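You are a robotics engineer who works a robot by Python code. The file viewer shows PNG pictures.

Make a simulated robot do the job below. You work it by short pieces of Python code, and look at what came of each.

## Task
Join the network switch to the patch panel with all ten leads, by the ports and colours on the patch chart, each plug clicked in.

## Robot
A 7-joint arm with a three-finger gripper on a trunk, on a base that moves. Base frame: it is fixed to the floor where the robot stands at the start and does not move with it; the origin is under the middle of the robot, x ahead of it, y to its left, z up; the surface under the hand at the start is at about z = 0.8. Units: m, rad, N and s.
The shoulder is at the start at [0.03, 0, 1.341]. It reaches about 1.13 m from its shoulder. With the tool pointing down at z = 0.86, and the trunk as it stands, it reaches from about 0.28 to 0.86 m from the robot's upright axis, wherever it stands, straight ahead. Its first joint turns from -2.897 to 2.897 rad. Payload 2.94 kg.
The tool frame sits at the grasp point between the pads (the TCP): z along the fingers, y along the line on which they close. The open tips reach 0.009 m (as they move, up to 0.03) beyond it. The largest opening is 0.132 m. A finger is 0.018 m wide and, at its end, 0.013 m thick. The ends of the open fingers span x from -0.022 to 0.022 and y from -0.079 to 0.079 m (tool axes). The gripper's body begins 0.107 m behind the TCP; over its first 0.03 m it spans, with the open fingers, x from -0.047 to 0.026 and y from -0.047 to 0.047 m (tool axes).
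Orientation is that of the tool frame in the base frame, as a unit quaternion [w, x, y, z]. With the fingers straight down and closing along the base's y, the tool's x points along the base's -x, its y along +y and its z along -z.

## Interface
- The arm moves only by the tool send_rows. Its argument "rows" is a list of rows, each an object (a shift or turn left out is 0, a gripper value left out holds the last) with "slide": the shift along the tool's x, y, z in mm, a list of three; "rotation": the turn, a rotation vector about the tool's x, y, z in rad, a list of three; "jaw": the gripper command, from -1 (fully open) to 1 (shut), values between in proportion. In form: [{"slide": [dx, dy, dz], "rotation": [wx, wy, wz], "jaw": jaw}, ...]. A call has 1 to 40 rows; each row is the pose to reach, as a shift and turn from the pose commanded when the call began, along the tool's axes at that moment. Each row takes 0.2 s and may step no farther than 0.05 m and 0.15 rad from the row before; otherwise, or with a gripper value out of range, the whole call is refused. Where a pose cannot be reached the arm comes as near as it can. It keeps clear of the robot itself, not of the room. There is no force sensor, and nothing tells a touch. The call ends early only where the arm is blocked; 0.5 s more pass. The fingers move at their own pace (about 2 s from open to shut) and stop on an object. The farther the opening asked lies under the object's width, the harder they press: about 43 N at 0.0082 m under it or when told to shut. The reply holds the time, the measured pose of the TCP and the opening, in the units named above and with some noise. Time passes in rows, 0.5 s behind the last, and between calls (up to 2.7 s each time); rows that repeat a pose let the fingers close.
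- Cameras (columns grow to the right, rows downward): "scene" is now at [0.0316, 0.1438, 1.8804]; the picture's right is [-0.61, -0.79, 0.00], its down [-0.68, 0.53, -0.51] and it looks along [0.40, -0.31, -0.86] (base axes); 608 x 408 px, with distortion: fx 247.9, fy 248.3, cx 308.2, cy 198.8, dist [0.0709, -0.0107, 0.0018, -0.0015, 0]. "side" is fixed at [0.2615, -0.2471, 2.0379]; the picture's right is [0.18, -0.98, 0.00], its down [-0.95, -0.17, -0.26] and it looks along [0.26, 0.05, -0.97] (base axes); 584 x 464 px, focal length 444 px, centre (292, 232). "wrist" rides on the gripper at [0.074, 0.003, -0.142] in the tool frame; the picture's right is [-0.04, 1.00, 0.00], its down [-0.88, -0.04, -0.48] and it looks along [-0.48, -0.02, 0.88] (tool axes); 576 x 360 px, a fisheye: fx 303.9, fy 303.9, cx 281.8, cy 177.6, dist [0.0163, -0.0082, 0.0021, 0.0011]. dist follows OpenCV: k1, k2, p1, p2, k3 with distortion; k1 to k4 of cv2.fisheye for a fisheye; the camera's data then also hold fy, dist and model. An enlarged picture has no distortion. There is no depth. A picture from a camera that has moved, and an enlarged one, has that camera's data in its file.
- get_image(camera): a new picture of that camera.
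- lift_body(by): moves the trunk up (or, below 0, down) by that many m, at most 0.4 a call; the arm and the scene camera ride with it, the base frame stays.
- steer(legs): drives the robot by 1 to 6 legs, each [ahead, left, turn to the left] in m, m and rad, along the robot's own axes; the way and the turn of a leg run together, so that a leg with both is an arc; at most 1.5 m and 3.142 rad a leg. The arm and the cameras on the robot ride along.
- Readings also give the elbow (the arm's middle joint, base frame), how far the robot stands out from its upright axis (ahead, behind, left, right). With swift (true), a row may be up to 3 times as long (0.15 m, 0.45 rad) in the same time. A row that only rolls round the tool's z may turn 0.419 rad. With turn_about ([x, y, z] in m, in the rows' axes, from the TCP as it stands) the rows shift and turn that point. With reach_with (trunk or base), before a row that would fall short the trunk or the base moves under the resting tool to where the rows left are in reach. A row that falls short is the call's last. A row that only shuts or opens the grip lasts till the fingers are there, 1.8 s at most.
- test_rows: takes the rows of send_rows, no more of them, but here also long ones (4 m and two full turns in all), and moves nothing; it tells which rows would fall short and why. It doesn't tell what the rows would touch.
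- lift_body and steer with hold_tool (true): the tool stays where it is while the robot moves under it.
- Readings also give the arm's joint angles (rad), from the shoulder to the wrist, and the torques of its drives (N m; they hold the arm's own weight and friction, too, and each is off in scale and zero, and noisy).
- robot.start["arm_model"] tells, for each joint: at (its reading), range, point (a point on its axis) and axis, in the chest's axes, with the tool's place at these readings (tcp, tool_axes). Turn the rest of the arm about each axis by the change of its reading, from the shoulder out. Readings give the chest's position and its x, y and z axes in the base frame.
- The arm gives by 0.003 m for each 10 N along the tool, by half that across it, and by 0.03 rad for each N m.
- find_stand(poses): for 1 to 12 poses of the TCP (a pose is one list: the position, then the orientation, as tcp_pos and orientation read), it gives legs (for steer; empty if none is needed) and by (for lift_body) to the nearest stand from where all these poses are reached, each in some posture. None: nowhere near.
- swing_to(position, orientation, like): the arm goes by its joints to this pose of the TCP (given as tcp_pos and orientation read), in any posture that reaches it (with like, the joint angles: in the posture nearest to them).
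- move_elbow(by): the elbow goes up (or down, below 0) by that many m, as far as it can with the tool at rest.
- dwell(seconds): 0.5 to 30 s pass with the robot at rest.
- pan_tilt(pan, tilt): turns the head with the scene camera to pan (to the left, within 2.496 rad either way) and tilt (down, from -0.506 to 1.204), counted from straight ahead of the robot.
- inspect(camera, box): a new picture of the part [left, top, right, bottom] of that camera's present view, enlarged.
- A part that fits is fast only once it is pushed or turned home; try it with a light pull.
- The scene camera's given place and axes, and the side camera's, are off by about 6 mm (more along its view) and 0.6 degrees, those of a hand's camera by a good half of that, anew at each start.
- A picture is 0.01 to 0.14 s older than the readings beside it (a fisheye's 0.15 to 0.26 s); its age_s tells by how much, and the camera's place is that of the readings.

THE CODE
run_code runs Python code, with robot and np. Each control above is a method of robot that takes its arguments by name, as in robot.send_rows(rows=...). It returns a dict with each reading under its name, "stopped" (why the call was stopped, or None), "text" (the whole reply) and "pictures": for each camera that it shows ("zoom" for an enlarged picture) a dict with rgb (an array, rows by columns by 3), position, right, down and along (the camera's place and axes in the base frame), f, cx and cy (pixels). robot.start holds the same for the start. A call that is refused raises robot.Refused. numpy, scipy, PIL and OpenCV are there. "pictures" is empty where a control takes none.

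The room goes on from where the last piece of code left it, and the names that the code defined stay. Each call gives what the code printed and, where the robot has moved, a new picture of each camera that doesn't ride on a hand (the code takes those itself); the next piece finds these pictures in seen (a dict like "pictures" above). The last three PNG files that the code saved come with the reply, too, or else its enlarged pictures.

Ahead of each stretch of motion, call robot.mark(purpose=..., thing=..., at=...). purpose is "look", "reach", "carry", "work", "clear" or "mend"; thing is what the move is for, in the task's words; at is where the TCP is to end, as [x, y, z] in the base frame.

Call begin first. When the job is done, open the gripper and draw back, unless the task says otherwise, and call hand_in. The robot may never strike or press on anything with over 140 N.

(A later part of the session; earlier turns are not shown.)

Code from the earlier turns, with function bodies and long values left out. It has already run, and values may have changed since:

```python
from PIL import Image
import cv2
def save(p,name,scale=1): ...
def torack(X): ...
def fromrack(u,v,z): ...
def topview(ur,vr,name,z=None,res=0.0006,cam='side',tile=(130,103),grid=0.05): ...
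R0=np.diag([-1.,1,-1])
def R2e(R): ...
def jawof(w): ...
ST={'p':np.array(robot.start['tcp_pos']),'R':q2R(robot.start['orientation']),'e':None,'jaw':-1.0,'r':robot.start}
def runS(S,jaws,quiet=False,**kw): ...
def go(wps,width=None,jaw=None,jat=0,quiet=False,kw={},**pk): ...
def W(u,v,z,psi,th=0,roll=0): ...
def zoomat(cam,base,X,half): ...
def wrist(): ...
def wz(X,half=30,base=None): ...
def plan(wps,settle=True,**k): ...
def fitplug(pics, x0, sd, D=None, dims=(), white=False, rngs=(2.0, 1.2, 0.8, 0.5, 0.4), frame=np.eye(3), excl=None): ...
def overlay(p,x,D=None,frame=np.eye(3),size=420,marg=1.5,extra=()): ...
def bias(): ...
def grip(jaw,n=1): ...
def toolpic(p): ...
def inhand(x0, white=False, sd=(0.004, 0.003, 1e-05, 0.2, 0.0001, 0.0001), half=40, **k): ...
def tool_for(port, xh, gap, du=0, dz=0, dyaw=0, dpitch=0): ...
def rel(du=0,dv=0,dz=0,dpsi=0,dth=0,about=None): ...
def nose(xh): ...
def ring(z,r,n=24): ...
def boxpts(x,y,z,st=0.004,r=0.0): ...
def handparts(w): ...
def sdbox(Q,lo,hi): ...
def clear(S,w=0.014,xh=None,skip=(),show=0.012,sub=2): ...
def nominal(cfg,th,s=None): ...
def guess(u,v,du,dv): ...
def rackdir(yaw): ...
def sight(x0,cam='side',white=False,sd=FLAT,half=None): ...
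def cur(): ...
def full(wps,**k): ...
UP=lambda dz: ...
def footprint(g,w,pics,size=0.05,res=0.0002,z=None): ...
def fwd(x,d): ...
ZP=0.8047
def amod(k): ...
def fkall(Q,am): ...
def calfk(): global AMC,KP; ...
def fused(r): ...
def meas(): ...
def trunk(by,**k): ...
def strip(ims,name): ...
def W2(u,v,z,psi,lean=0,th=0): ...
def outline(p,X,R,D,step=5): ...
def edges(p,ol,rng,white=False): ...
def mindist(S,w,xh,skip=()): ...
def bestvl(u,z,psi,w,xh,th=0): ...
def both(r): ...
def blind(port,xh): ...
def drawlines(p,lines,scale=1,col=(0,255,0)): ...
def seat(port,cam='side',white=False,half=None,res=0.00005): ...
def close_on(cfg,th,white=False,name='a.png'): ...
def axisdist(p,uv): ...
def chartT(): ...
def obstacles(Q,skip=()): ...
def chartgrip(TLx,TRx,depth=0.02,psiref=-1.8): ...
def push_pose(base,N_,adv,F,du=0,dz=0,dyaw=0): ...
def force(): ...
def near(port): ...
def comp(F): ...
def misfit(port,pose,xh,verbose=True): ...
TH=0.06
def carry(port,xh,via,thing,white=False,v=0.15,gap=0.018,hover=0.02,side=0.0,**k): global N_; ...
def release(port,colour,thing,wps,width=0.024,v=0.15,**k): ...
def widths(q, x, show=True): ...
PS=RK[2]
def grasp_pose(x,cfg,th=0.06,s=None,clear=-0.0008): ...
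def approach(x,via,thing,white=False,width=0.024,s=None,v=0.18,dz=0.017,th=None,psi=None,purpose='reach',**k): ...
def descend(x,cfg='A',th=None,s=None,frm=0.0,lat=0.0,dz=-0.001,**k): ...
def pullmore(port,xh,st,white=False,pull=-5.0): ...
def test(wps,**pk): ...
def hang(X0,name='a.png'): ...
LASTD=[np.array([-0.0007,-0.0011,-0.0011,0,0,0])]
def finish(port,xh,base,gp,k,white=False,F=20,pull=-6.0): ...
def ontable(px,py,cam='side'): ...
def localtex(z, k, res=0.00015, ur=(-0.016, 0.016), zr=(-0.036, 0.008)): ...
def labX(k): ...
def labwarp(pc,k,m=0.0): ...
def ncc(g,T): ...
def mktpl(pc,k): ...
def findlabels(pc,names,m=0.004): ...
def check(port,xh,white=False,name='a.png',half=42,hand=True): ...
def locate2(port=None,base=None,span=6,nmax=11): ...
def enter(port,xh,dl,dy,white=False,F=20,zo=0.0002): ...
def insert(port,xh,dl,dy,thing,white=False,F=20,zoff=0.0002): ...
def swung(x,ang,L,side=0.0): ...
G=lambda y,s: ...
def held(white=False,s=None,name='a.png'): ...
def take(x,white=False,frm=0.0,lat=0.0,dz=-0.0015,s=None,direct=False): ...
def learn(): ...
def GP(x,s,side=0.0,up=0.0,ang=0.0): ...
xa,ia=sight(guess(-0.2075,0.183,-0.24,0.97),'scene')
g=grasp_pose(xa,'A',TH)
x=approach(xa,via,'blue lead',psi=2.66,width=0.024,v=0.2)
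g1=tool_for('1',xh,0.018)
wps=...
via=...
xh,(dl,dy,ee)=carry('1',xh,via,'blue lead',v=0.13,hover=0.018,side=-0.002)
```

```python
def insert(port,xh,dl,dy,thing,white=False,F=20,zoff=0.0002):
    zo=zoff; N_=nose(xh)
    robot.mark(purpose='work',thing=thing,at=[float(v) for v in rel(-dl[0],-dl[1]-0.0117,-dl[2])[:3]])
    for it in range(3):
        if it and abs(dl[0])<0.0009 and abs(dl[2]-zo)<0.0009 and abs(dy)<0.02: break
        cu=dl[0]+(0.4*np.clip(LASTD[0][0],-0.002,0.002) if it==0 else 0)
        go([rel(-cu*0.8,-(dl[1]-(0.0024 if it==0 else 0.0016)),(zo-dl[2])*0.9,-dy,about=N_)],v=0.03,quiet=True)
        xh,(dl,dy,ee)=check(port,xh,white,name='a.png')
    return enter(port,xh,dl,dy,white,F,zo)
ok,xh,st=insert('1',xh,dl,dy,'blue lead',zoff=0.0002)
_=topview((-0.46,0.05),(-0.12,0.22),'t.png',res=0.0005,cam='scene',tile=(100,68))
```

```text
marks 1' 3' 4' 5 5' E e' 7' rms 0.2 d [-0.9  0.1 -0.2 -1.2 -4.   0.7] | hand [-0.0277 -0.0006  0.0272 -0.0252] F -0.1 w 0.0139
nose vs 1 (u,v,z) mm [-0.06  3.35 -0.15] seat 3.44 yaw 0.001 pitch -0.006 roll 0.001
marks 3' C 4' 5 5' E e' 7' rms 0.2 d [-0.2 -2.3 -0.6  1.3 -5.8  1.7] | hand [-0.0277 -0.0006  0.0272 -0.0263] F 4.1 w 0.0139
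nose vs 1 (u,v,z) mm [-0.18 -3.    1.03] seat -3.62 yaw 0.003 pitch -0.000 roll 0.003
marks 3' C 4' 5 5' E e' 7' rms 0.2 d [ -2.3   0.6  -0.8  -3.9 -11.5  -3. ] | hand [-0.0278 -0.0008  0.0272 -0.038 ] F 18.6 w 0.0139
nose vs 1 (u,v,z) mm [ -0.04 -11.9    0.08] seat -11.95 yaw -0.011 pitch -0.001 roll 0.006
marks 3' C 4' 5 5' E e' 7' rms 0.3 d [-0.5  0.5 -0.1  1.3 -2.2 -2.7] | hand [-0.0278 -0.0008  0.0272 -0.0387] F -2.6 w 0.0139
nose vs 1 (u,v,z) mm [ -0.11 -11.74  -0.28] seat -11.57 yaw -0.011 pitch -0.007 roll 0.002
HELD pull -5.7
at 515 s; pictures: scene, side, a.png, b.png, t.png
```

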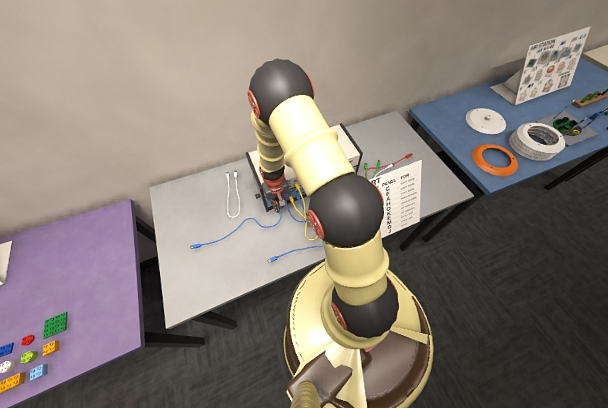

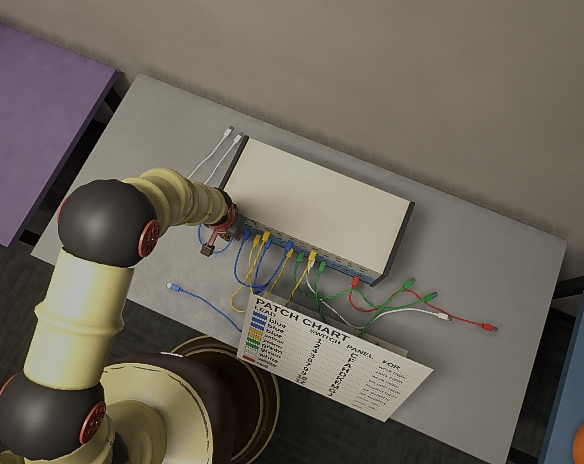

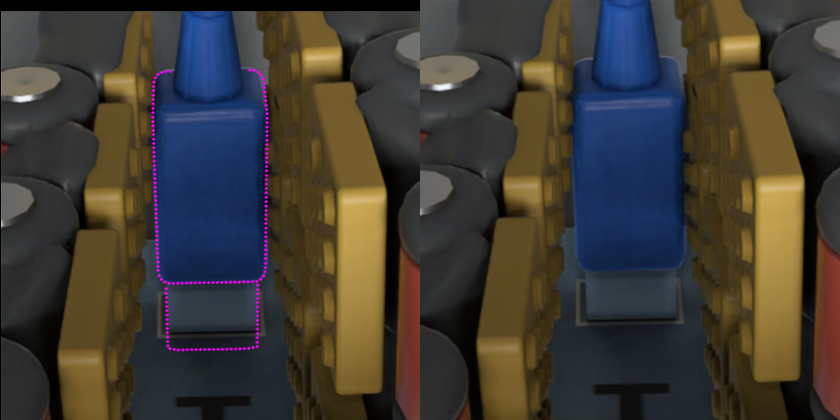

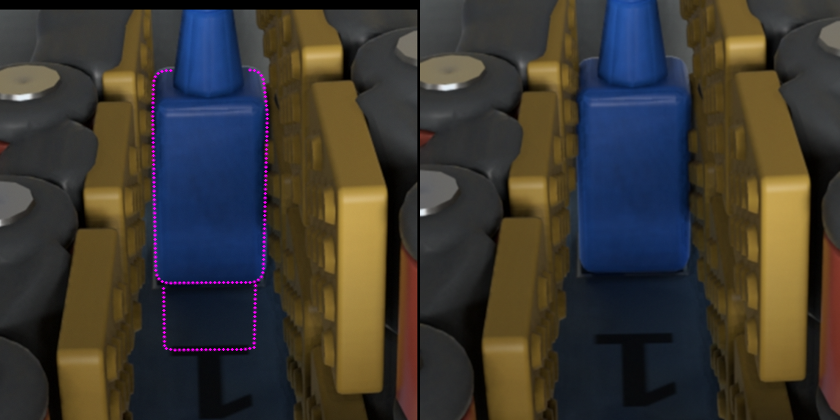

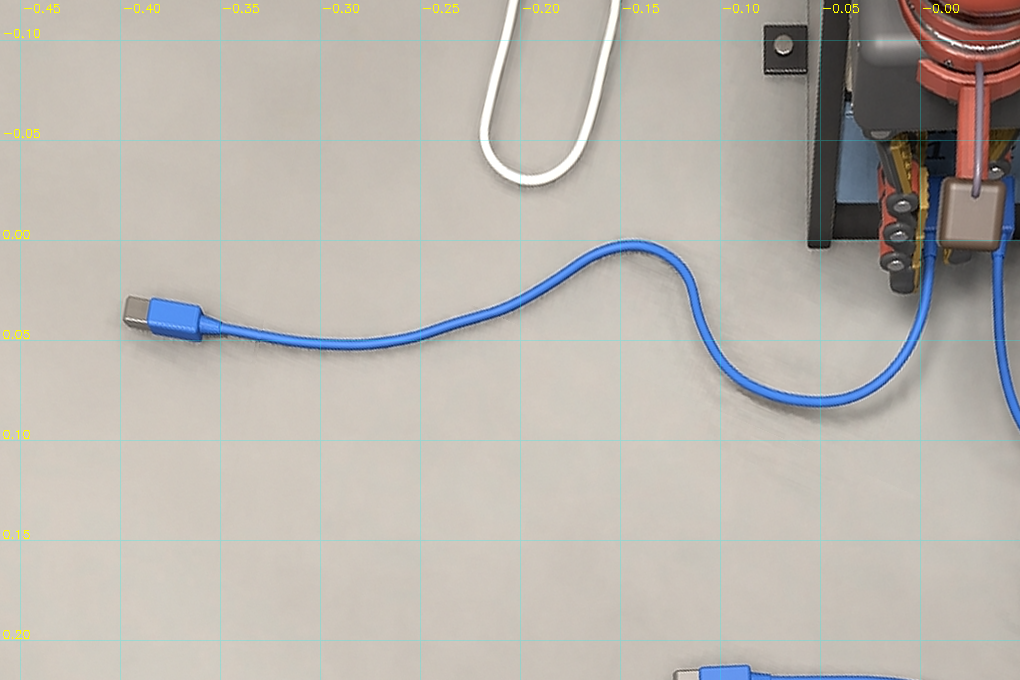

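```python
xa,ia=sight(guess(-0.385,0.037,-0.98,-0.17),'scene'); strip([ia],'b.png')
assert np.linalg.norm(torack(xa[:3])[:2]-[-0.385,0.037])<0.005
g=grasp_pose(xa,'A',TH)
via=[W(-0.13,0.065,0.97,0.45,0.06),W(-0.31,0.045,0.93,1.1,0.06)]
assert test([rel(0,0.002,0.018),W(-0.004,0.04,0.95,PS,0.06)]+via+[g+UP(0.05),g])
r=release('1','blue','blue lead',[W(-0.004,0.04,0.95,PS+0.03,0.06)],width=0.025)
x=approach(xa,via,'blue lead',psi=1.2,width=0.025,v=0.2)
Image.fromarray(seat('1','side')).save('c.png')
```

```text
scene plug [-0.3854  0.037   0.8047] dir [-0.985  -0.1725] ang [1.1619 0.     0.    ] rms 0.24
every row is in reach
clear: finger-plugs 2.4@0.00, finger-rack 10.4@0.00
t 516.4 stop None rack [-0.0002  0.0325  0.882 ] e [-0.2061  0.0493 -0.0031] w 0.0195 | meas-cmd(u,v,z) mm [-0.2 -0.1 -0.4] rot [-0.0017  0.0011  0.0018] j [0.15, 0.527, 0.599, 1.726, -0.019, 0.237, 0.082] trunk [-0.349, 0.191]
t 517.7 stop None rack [-0.0043  0.0392  0.9492] e [-0.205  0.059  0.001] w 0.0244 | meas-cmd(u,v,z) mm [-0.3 -0.8 -0.8] rot [0.0012 0.0007 0.0006] j [0.141, 0.384, 0.564, 1.815, -0.007, 0.314, 0.077] trunk [-0.349, 0.191]
clear: 
t 521.8 stop None rack [-0.36    0.0419  0.8481] e [1.1633 0.0618 0.0001] w 0.0244 | meas-cmd(u,v,z) mm [-1.6 -0.5  0.5] rot [ 0.0017 -0.0007  0.0014] j [-0.424, 0.798, 0.496, 1.346, 0.099, 0.45, -0.82] trunk [-0.349, 0.191]
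wrist plug [-0.3836  0.0372  0.8047] dir [-0.9842 -0.1773] ang [ 1.157 -0.    -0.   ] rms 0.29
1 side plug front (u,v) mm [-0.4   0.26] rms 0.13
at 522 s; pictures: scene, side, b.png, a.png, c.png
```

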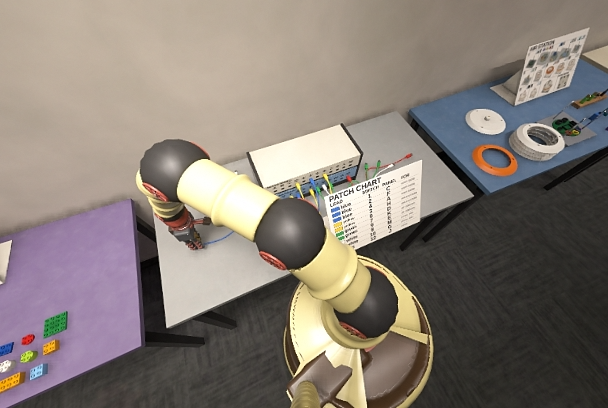

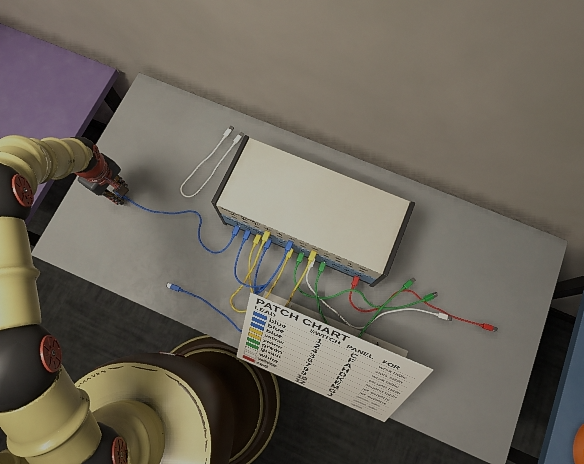

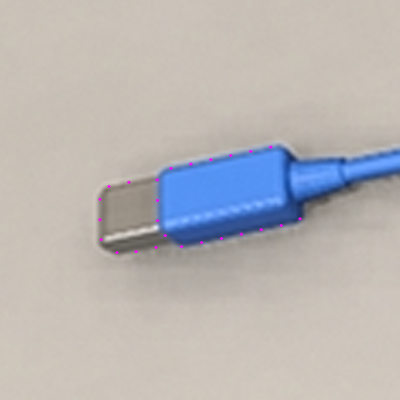

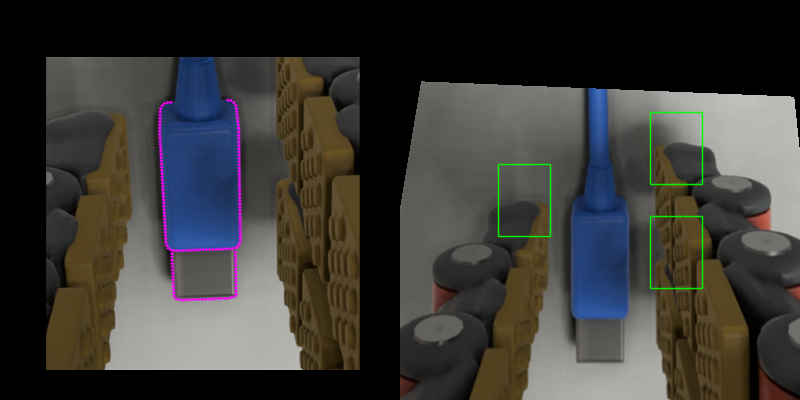

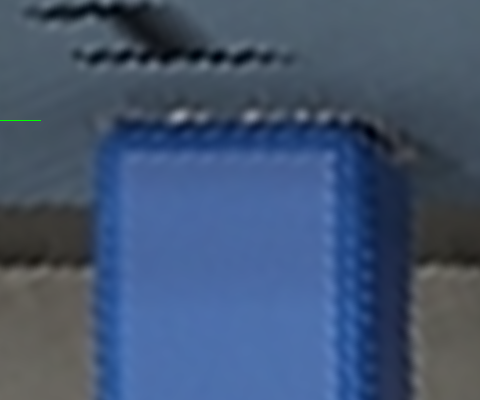

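```python
xh=take(x); assert xh[2]<0.0287 and ST['r']['grip_width']>0.012
via=[rel(0.002,0,0.025),W(-0.31,0.06,0.97,0.9,0.06),W(-0.17,0.12,1.1,0.3,0.06),W(-0.02,0.12,1.15,PS,0.06),W(0.058,0.08,1.09,PS-0.05,0.06),W(0.062,0.056,1.01,PS,0.06)]
PSIREF=PS; g=tool_for('C',xh,0.018); assert test(via+[g])
xh,(dl,dy,ee)=carry('C',xh,via,'blue lead',v=0.16,hover=0.015,side=-0.001)
```

```text
t 524.1 stop None rack [-0.3572  0.0428  0.83  ] e [1.1555 0.0603 0.0024] w 0.0138 | meas-cmd(u,v,z) mm [-1.7  0.3  2.3] rot [ 0.0021  0.0017 -0.0008] j [-0.421, 0.829, 0.503, 1.326, 0.101, 0.435, -0.817] trunk [-0.349, 0.191]
in hand [-0.0274 -0.0002  0.0276 -0.0021 -0.0602  0.    ] rms 0.25 z by readings 0.0278 z-free 0.0265 w 0.0138 tq [-0.66, -22.61, -28.57, -8.97]
every row is in reach
clear: plug-rack 6.0@1.00, finger-plugs 8.1@1.00
t 530.3 stop None rack [0.064  0.0455 0.9645] e [-0.2303  0.0584  0.001 ] w 0.0138 | meas-cmd(u,v,z) mm [-0.8 -1.4 -0.4] rot [0.0015 0.0015 0.0031] j [0.284, 0.311, 0.62, 1.806, 0.016, 0.344, -0.061] trunk [-0.349, 0.191]
marks A E e' 5 5' 1' f' G g' 6' h' J j' rms 0.3 d [-1.7  0.4 -1.  -1.9 -1.2  0.2] | hand [-0.0265 -0.0003  0.0276 -0.0073] F 0.1 w 0.0138
nose vs C (u,v,z) mm [ 1.58  6.05 -2.22] seat 7.39 yaw -0.001 pitch -0.004 roll 0.002
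at 530 s; pictures: scene, side, w.png, a.png
```

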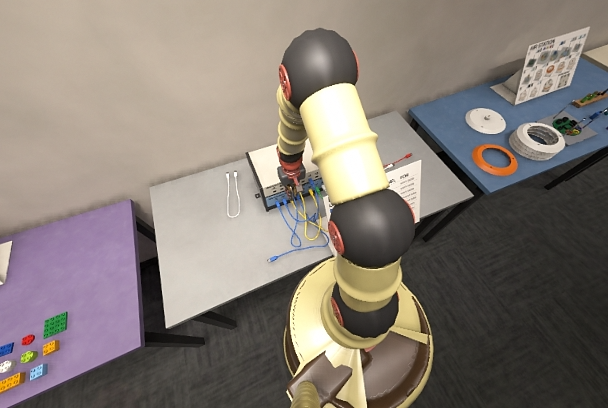

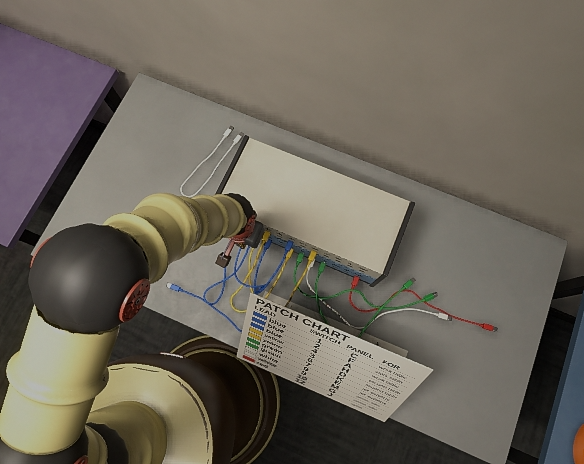

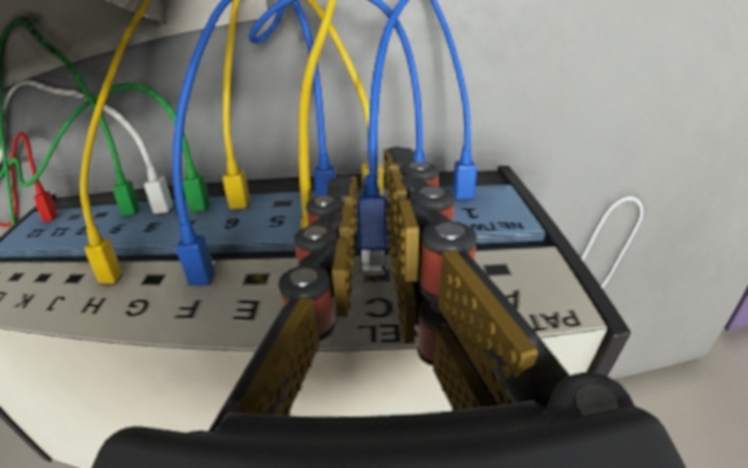

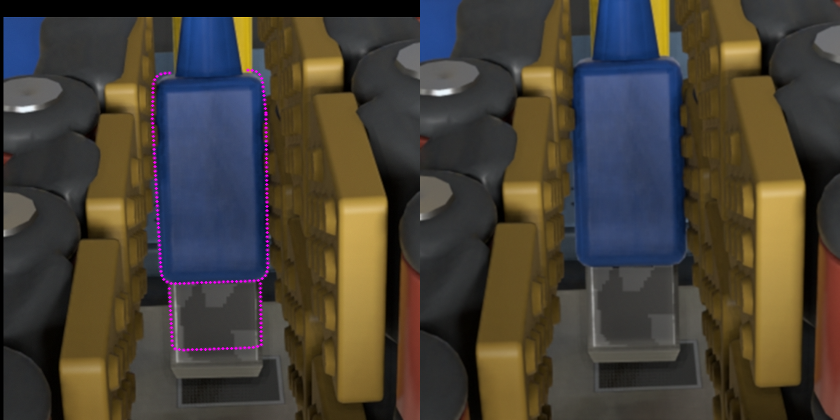

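```python
best=[]
for p0 in(0.25,0.4,0.55):
    x0=xh.copy(); a=p0+0.06; x0[4]=p0; x0[0]=-0.0065-0.021*np.cos(a); x0[2]=0.0262-0.021*np.sin(a)
    xp,e,q=inhand(x0,sd=(.004,.003,.004,.2,.2,1e-4),rngs=(3,2,1.5,1,.7,.5),half=50); print(xp,e); best.append((e,xp,overlay(q,xp,frame=R0,size=450,marg=1.4)))
strip([b_[2] for b_ in best],'a.png')
X=meas()[0]+meas()[1]@np.array([-0.015,0,0.022]); ims=[]
for cam in('side','scene'):
    p=zoomat(cam,robot.get_image(camera=cam)['pictures'][cam],[X],35); ims.append(cv2.resize(p['rgb'].astype(np.uint8),(600,450)))
strip(ims,'b.png')
```

```text
[-0.0263 -0.0004  0.0224 -0.0185  0.5407  0.    ] 0.317385246954096
[-0.0263 -0.0004  0.0223 -0.019   0.5483  0.    ] 0.3218498505976106
[-0.0189 -0.0013  0.0074 -0.0672  0.9071  0.    ] 0.5419056227685721
at 530 s; pictures: a.png, b.png
```

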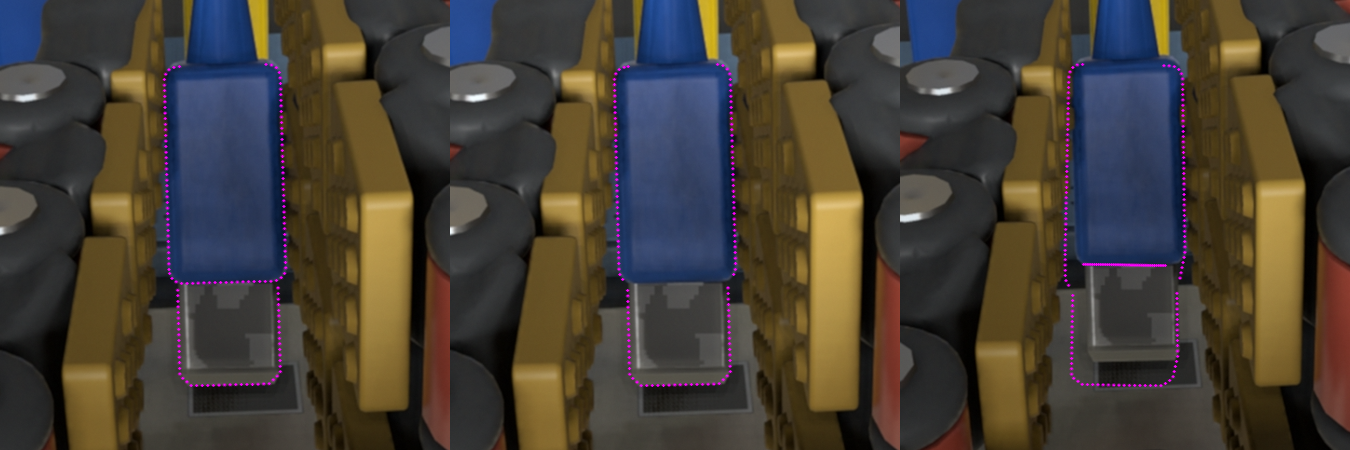

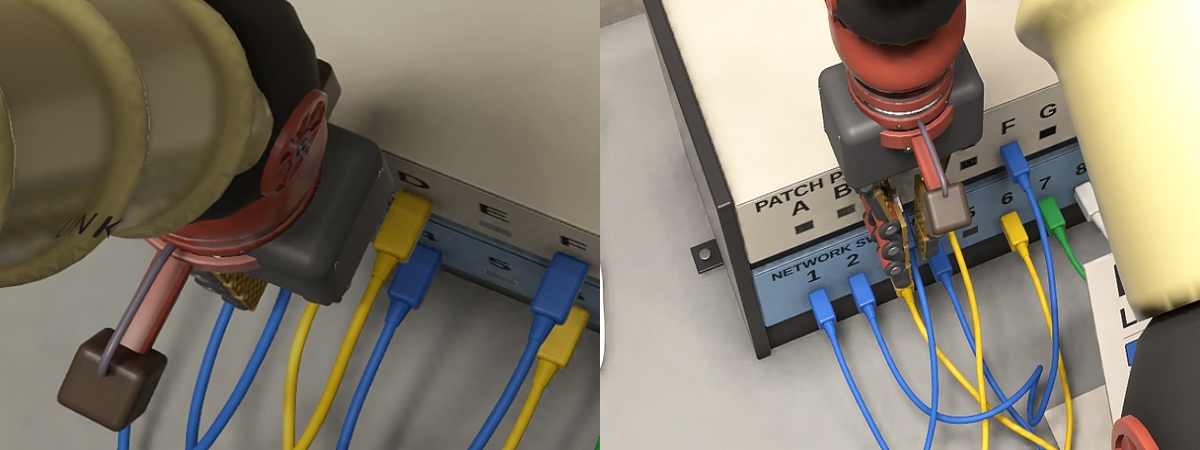

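```python
b=bias(); b[3:]=0
gs=W(-0.27,0.055,0.8298,1.15,0.01)
wps=[W(0.052,0.064,0.972,PS,0.05),W(-0.05,0.085,0.965,0.2,0.04),W(-0.2,0.07,0.90,0.95,0.02),gs+UP(0.03)-b,gs+UP(0.015)-b]
c=clear(full(wps)[1:],xh=best[0][1],show=0.02); assert test(wps)
robot.mark(purpose='mend',thing='blue lead',at=[float(v) for v in gs[:3]])
r=go(wps,v=0.17)
save(wrist(),'w.png',1.3)
```

```text
clear: plug-table 5.9@1.00, finger-plugs 11.7@0.00, plug-rack 12.8@0.00, finger-table 16.0@1.00
every row is in reach
t 534.4 stop None rack [-0.2698  0.0568  0.8456] e [1.1459 0.0154 0.0023] w 0.0138 | meas-cmd(u,v,z) mm [-0.5  0.4  0.3] rot [ 0.0058 -0.0001 -0.0042] j [-0.33, 0.677, 0.611, 1.449, 0.038, 0.389, -0.843] trunk [-0.349, 0.191]
at 534 s; pictures: scene, side, w.png
```

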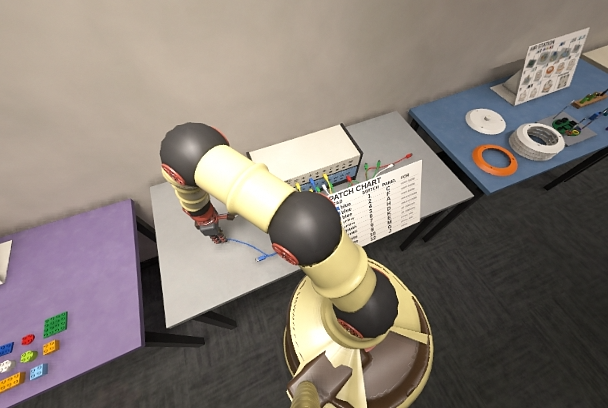

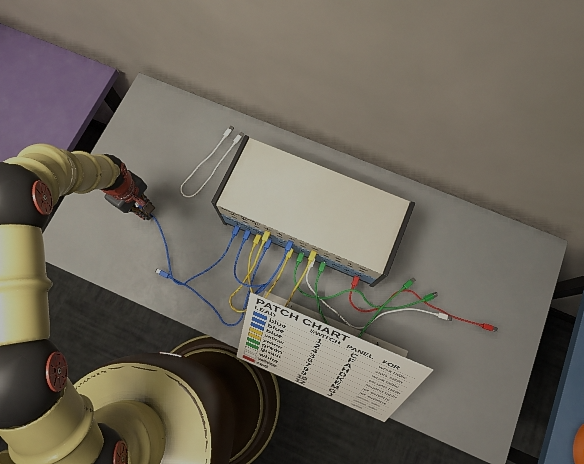

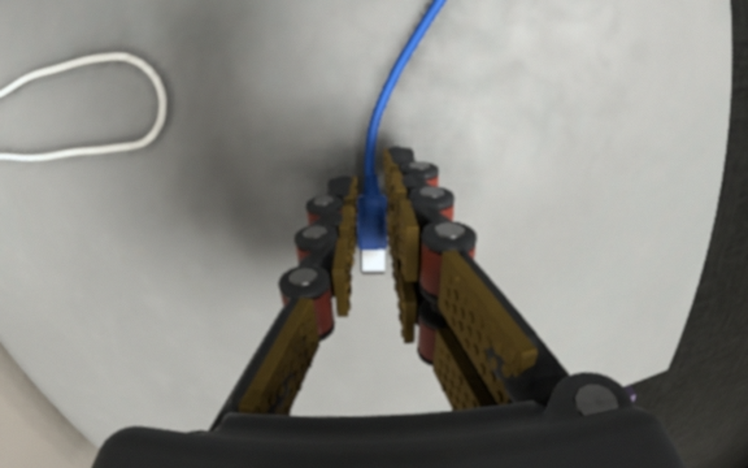

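```python
_=topview((-0.3,0.16),(-0.02,0.31),'t.png',res=0.00045)
X=fromrack(-0.11,0.2,0.81); p=zoomat('side',robot.get_image(camera='side')['pictures']['side'],[X],30); Image.fromarray(p['rgb'].astype(np.uint8)).save('a.png')
xp,e,q=inhand(best[0][1],sd=(.004,.003,.004,.2,.2,1e-4),rngs=(3,2,1.5,1,.7,.5),half=50); print(xp,e); strip([overlay(q,xp,frame=R0,size=450,marg=1.4)],'b.png')
```

```text
[-0.0258 -0.0006  0.0221 -0.0267  0.5009  0.    ] 0.3457363748330545
at 534 s; pictures: t.png, a.png, b.png
```

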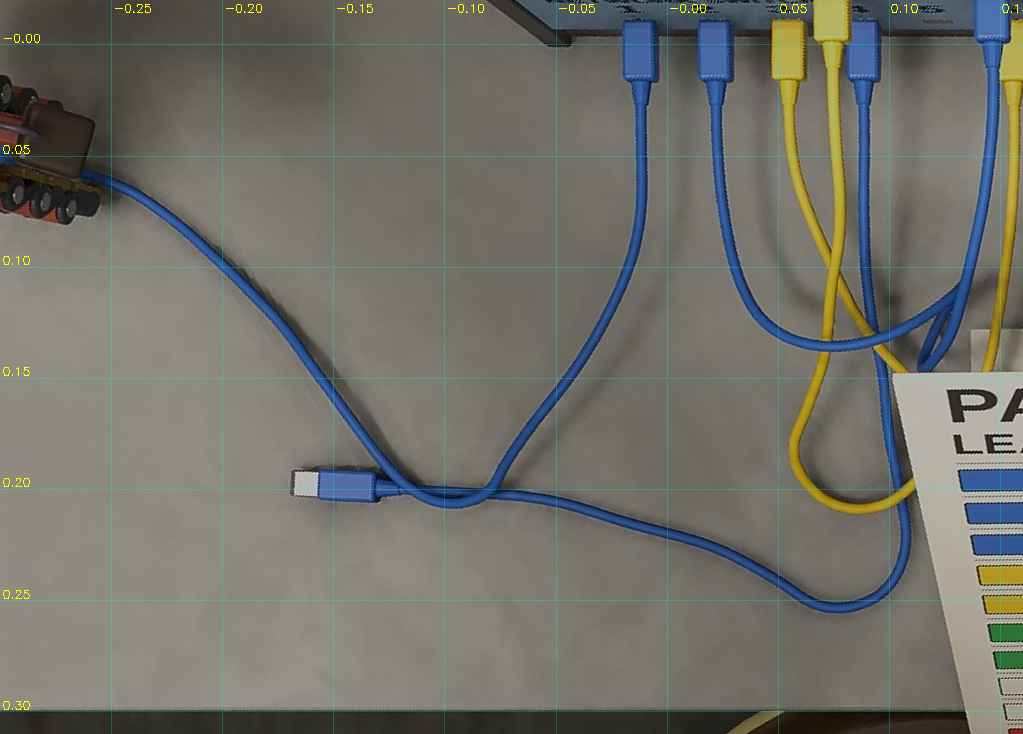

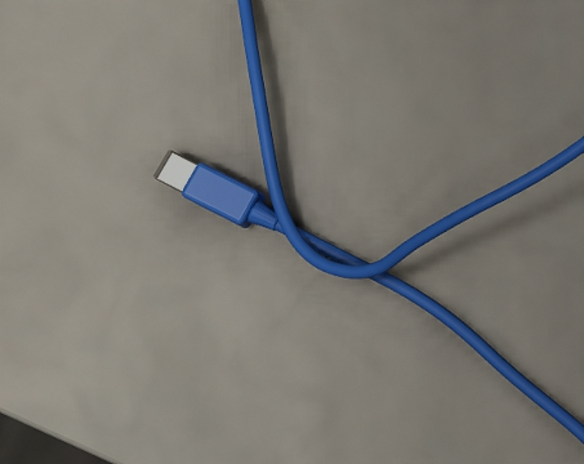

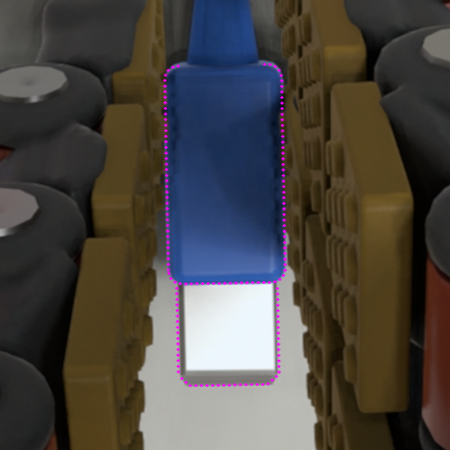

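```python
b=bias(); b[3:]=0
g=gs-b+UP(-0.0008)
S=plan([g],v=0.03); r=runS(np.vstack([S,S[-1:]]),[ST['jaw']]*len(S)+[jawof(0.0162)]); print(r['tcp_pos'],r['joint torques'])
x0=xh.copy(); x0[4]=-0.01; x0[2]=0.026
xp,e,q=inhand(x0,sd=(.004,.003,.001,.2,1e-4,.3),rngs=(3,2,1.5,1,.7,.5),half=50); print(xp,e); strip([overlay(q,xp,frame=R0,size=450,marg=1.4),cv2.resize(q['rgb'].astype(np.uint8),(450,450))],'b.png')
save(wrist(),'w.png',1.3)
```

```text
t 536.4 stop None rack [-0.2721  0.0532  0.8286] e [1.1499 0.0103 0.0061] w 0.017 | meas-cmd(u,v,z) mm [-2.6 -1.4 -0.1] rot [ 0.0028  0.0054 -0.0001] j [-0.33, 0.719, 0.609, 1.415, 0.033, 0.387, -0.845] trunk [-0.349, 0.191]
[0.5699, 0.241, 0.8283] [-0.32, -21.41, -26.45, -7.73, -0.02, -0.26, -0.18]
[-0.0254 -0.0017  0.0261 -0.0945 -0.01    0.0851] 0.36356112472864976
at 536 s; pictures: scene, side, b.png, w.png
```

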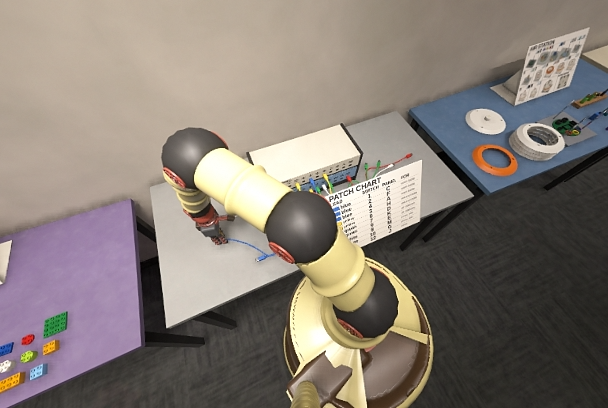

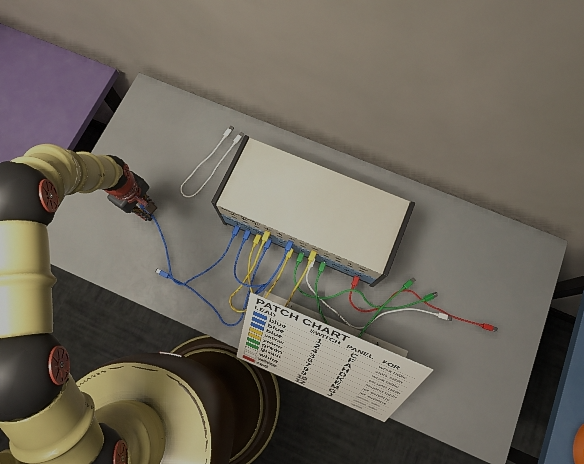

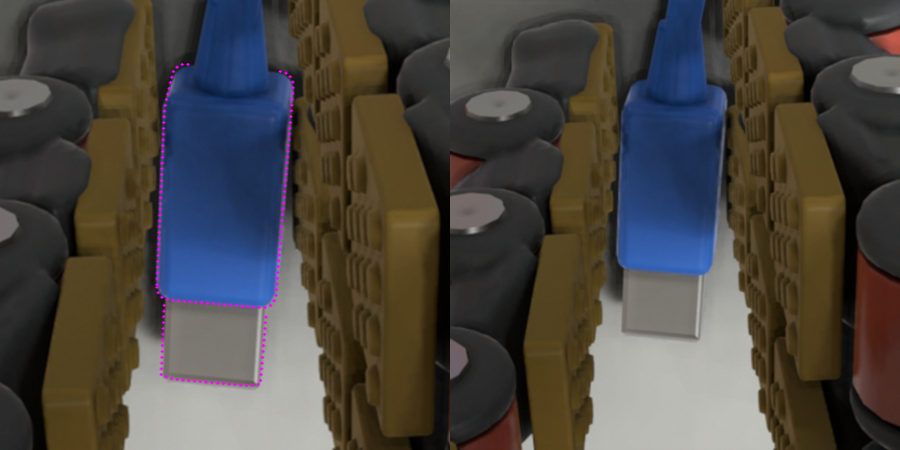

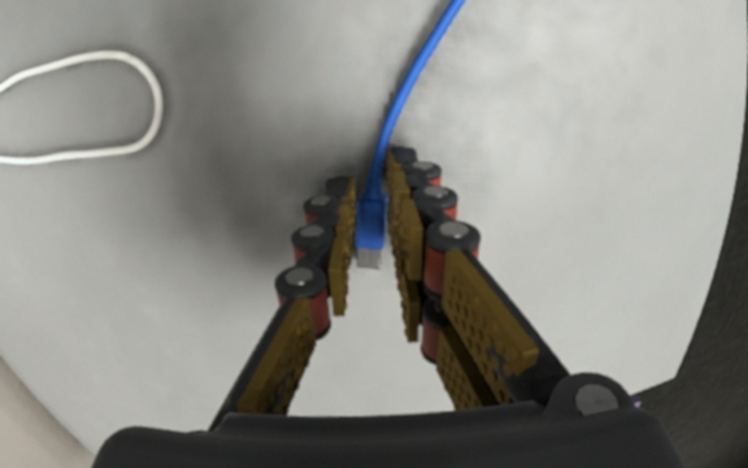

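```python
def held(white=False,s=None,name='a.png',th=None):
    th=TH if th is None else th
    tp,tR=meas(); e_=R2e(tR); x0=nominal('A',th,s); x0[4]=-(e_[1]+th)/2
    zr=(tp[2]+0.0009-ZP)/np.cos(th)+abs(x0[0])*np.tan(th); x0[2]=zr
    xh,e,q=inhand(x0,white=white,rngs=(3,2,1.2,.8,.5),half=48)
    xf,e2,_=inhand(xh,white=white,sd=(.004,.003,.003,.2,1e-4,1e-4),rngs=(1.5,1,.7,.5))
    zc=0.0245+0.048*th; zz=np.clip(0.4*zr+0.3*(xf[2]+0.0006)+0.3*zc,zc-0.0004,0.031); x1=xh.copy(); x1[0]-=0.55*(zz-xh[2]); x1[2]=zz
    x1,e,q=inhand(x1,white=white,half=48)
    print('in hand',x1,'rms %.2f'%e,'z by readings %.4f z-free %.4f'%(zr,xf[2]),'w',ST['r']['grip_width'],'tq',ST['r']['joint torques'][:4])
    strip([overlay(q,x1,frame=R0,size=450,marg=1.4),cv2.resize(q['rgb'].astype(np.uint8),(450,450))],name)
    return x1
g=rel(-0.001,-0.0002,-0.0012)
S=np.array([g,g]); r=runS(S,[ST['jaw'],1.0])
xh=held(s=0.0245,th=0.01)
```

```text
t 538.1 stop None rack [-0.2718  0.0537  0.8284] e [1.1501 0.0076 0.0031] w 0.0144 | meas-cmd(u,v,z) mm [-1.4 -0.7  0.9] rot [-0.001   0.0038  0.0001] j [-0.332, 0.721, 0.611, 1.415, 0.026, 0.386, -0.834] trunk [-0.349, 0.191]
in hand [-0.0243 -0.0018  0.0246 -0.0961 -0.0088 -0.    ] rms 0.42 z by readings 0.0248 z-free 0.0201 w 0.0144 tq [-0.08, -21.33, -25.65, -6.46]
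at 538 s; pictures: scene, side, a.png
```

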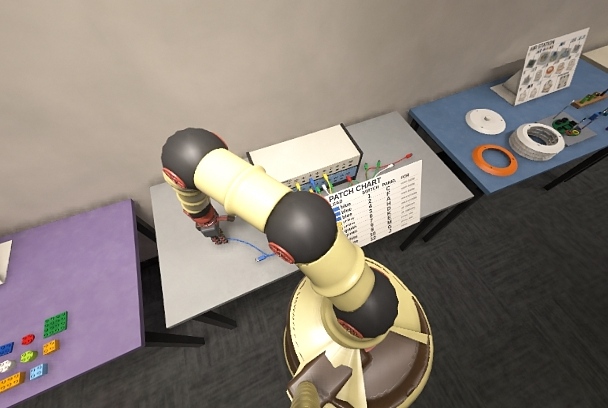

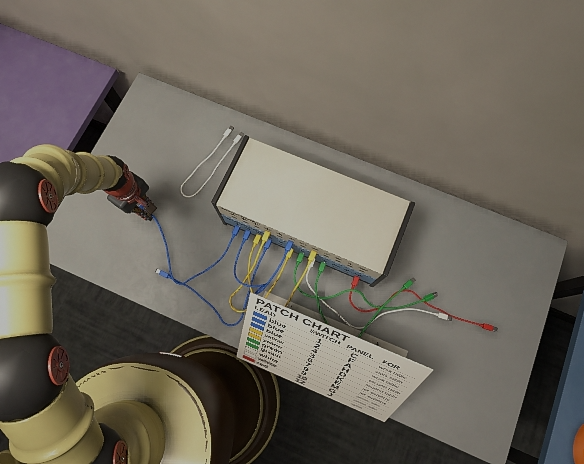

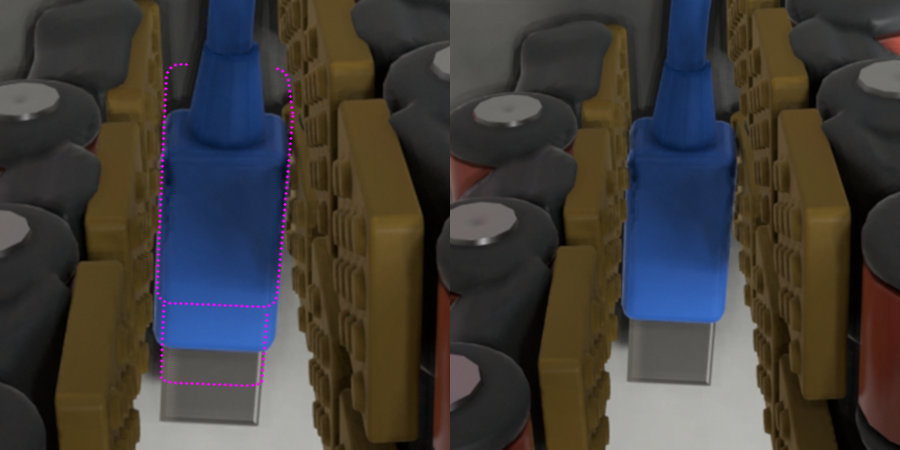

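```python
b=bias(); b[3:]=0
gs=W(-0.252,0.024,0.8292,0.62,0.01)
wps=[UP(0.003)+cur(),gs+UP(0.003)-b,gs-b]
S=plan(wps,v=0.08,rad=0.005); r=runS(np.vstack([S,S[-1:]]),[ST['jaw']]*len(S)+[jawof(0.0162)])
def rough(x0,white=False,ds=(0,-0.004,-0.008,0.004,0.008),sd=(.004,.003,1e-5,.2,1e-4,.2)):
    tp,tR=meas(); q=toolpic(wz([tp+tR@(np.array(x0[:3])+[0.004,0,0])],55)); out=[]
    for d_ in ds:
        y=np.array(x0,float); y[0]+=d_; x,D,e=fitplug([q],y,sd,white=white,frame=R0,rngs=(3,2,1.2,.8,.5)); out.append((x,e))
    for x,e in out: print(np.round(x,4),'%.2f'%e)
    return out,q
x0=np.array([-0.03,-0.001,0.0252,-0.05,-0.01,0]); out,q=rough(x0)
strip([overlay(q,a[0],frame=R0,size=330,marg=1.6) for a in out],'b.png')
```

```text
t 540.5 stop None rack [-0.252   0.0243  0.8284] e [0.6243 0.0071 0.0014] w 0.018 | meas-cmd(u,v,z) mm [-1.4 -0.4  0.1] rot [-0.0005  0.0032  0.0043] j [-0.279, 0.744, 0.592, 1.384, 0.012, 0.41, -0.349] trunk [-0.349, 0.191]
[-0.0276 -0.0063  0.0252 -0.1181 -0.01   -0.1369] 0.25
[-0.0338 -0.001   0.0252 -0.0654 -0.01    0.0316] 0.05
[-0.038  -0.001   0.0252 -0.0386 -0.01   -0.0331] 0.05
[-0.0227 -0.0059  0.0252 -0.1436 -0.01    0.2264] 0.26
[-0.0161 -0.005   0.0252 -0.1498 -0.01    0.2342] 0.30
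at 541 s; pictures: scene, side, b.png
```

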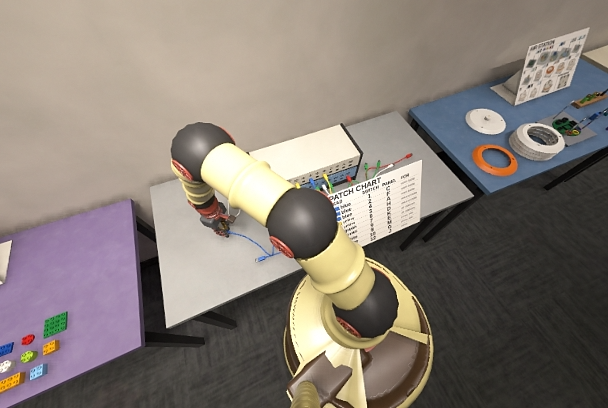

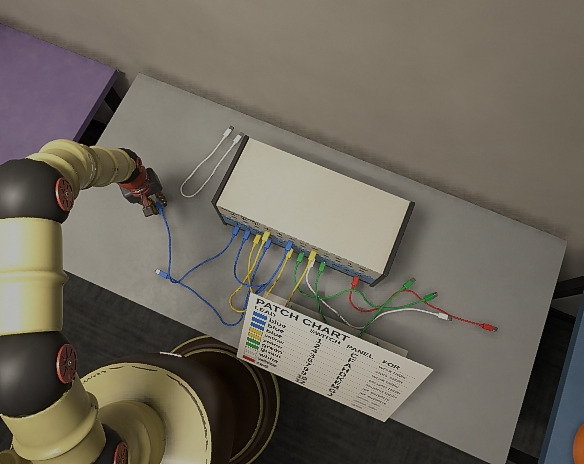

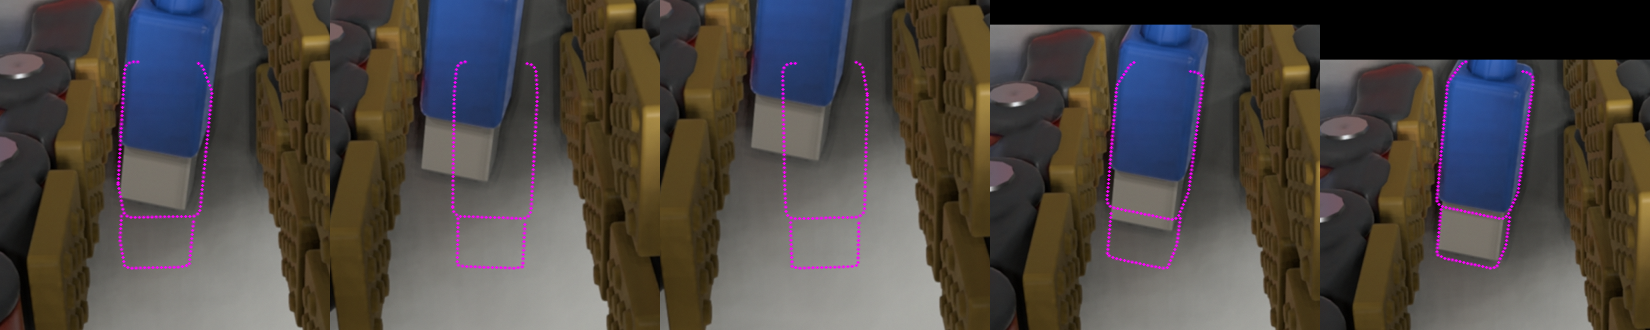

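```python
x0=np.array([-0.016,-0.003,0.0245,-0.14,-0.01,0.25]); out,q=rough(x0,ds=(0,0.004,-0.004))
strip([overlay(q,a[0],frame=R0,size=400,marg=1.6) for a in out],'b.png'); save(wrist(),'w.png',1.3)
```

```text
[-0.0146 -0.0047  0.0245 -0.1454 -0.01    0.2273] 0.27
[-0.0146 -0.0047  0.0245 -0.1454 -0.01    0.2274] 0.28
[-0.0151 -0.0048  0.0245 -0.1497 -0.01    0.2262] 0.26
at 541 s; pictures: b.png, w.png
```

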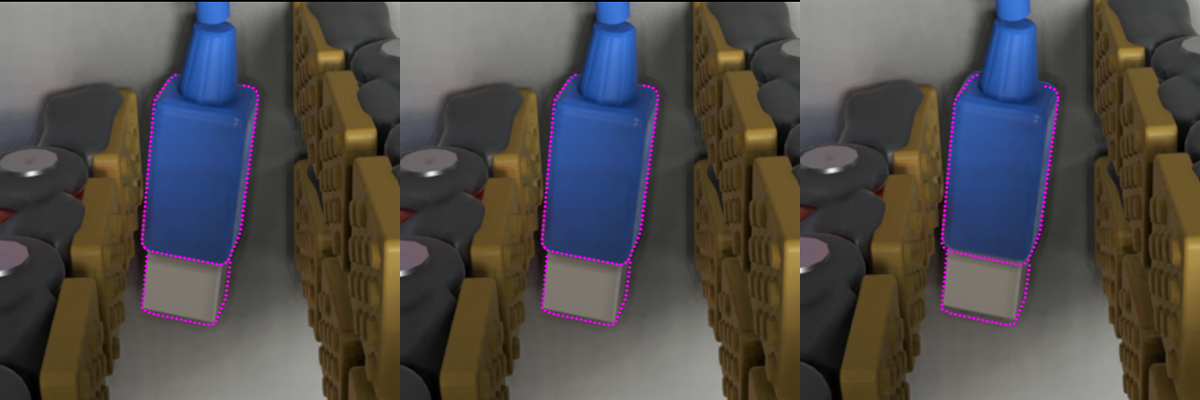

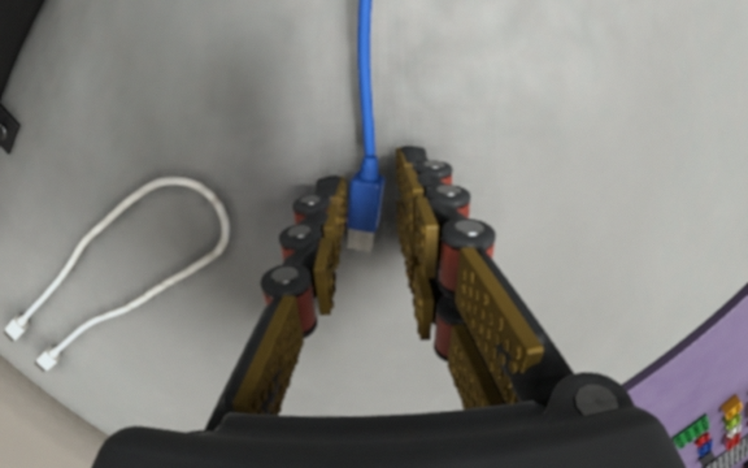

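```python
r=robot.dwell(seconds=0.5); ST['r']=r; print(r['grip_width'])
out,q=rough(x0,ds=(0,0.005,-0.005))
strip([overlay(q,a[0],frame=R0,size=400,marg=1.6) for a in out],'b.png'); save(wrist(),'w.png',1.3)
```

```text
0.018
[-0.0113 -0.0003  0.0245 -0.0077 -0.01    0.5634] 0.40
[-0.0113 -0.0003  0.0245 -0.0073 -0.01    0.56  ] 0.39
[-0.0198 -0.0018  0.0245 -0.081  -0.01    0.6895] 0.43
at 541 s; pictures: scene, side, b.png, w.png
```

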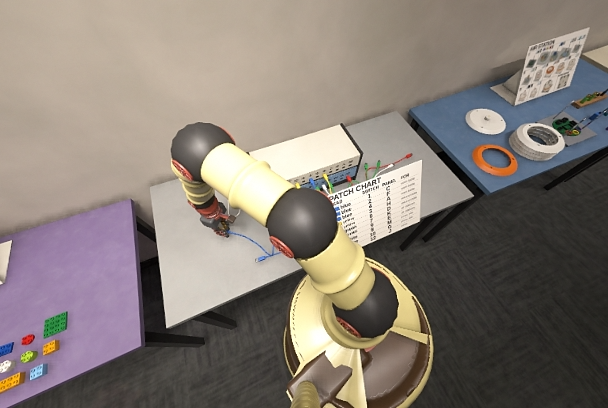

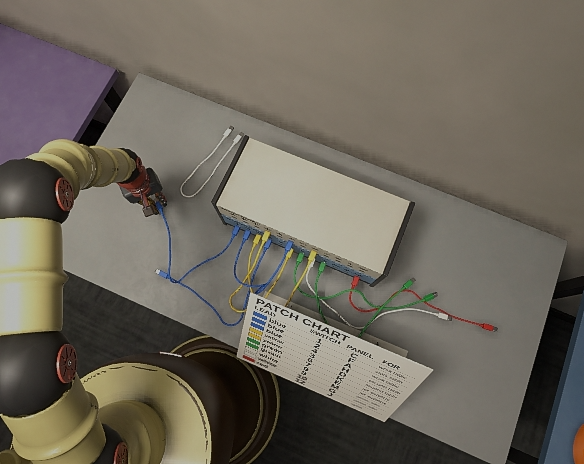

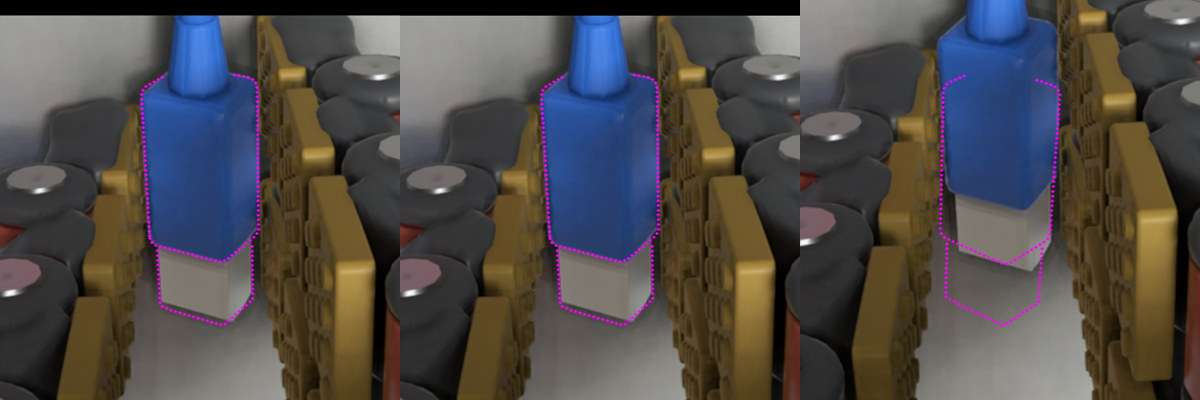

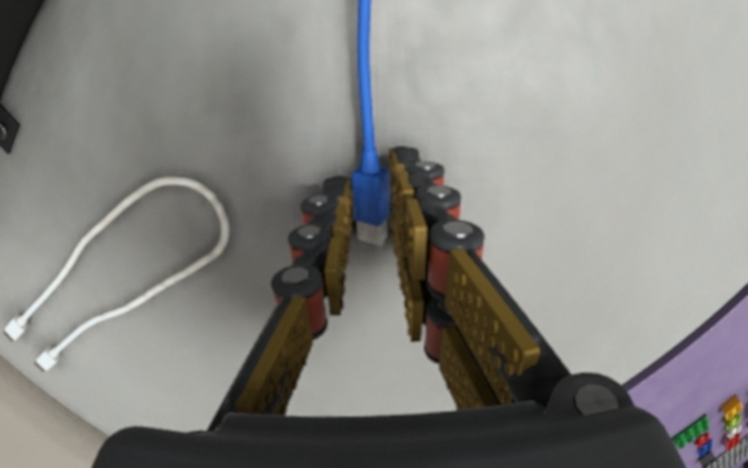

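```python
r=grip(1.0); b=bias(); b[3:]=0
gs=W(-0.372,0.048,0.832,1.17,0.01)
wps=[UP(0.02)+cur(),W(-0.33,0.055,0.915,1.1,0.01),W(-0.405,0.072,0.92,1.3,0.01),W(-0.39,0.055,0.865,1.2,0.01),gs-b]
assert test(wps)
r=go(wps,v=0.11)
_=topview((-0.46,0.05),(-0.08,0.28),'t.png',res=0.0005,cam='scene',tile=(100,68))
save(wrist(),'w.png',1.3)
```

```text
t 542.0 stop None rack [-0.2526  0.0248  0.8297] e [0.6245 0.0087 0.003 ] w 0.0175 | meas-cmd(u,v,z) mm [-2.   0.1  1.4] rot [0.0016 0.0028 0.0045] j [-0.279, 0.742, 0.592, 1.386, 0.017, 0.408, -0.354] trunk [-0.349, 0.191]
every row is in reach
t 545.7 stop None rack [-0.37    0.0477  0.8309] e [ 1.1724  0.0133 -0.0021] w 0.0175 | meas-cmd(u,v,z) mm [ 0.  -0.2  0.4] rot [ 0.0023 -0.0032  0.0024] j [-0.457, 0.827, 0.534, 1.258, 0.017, 0.503, -0.723] trunk [-0.349, 0.191]
at 546 s; pictures: scene, side, t.png, w.png
```

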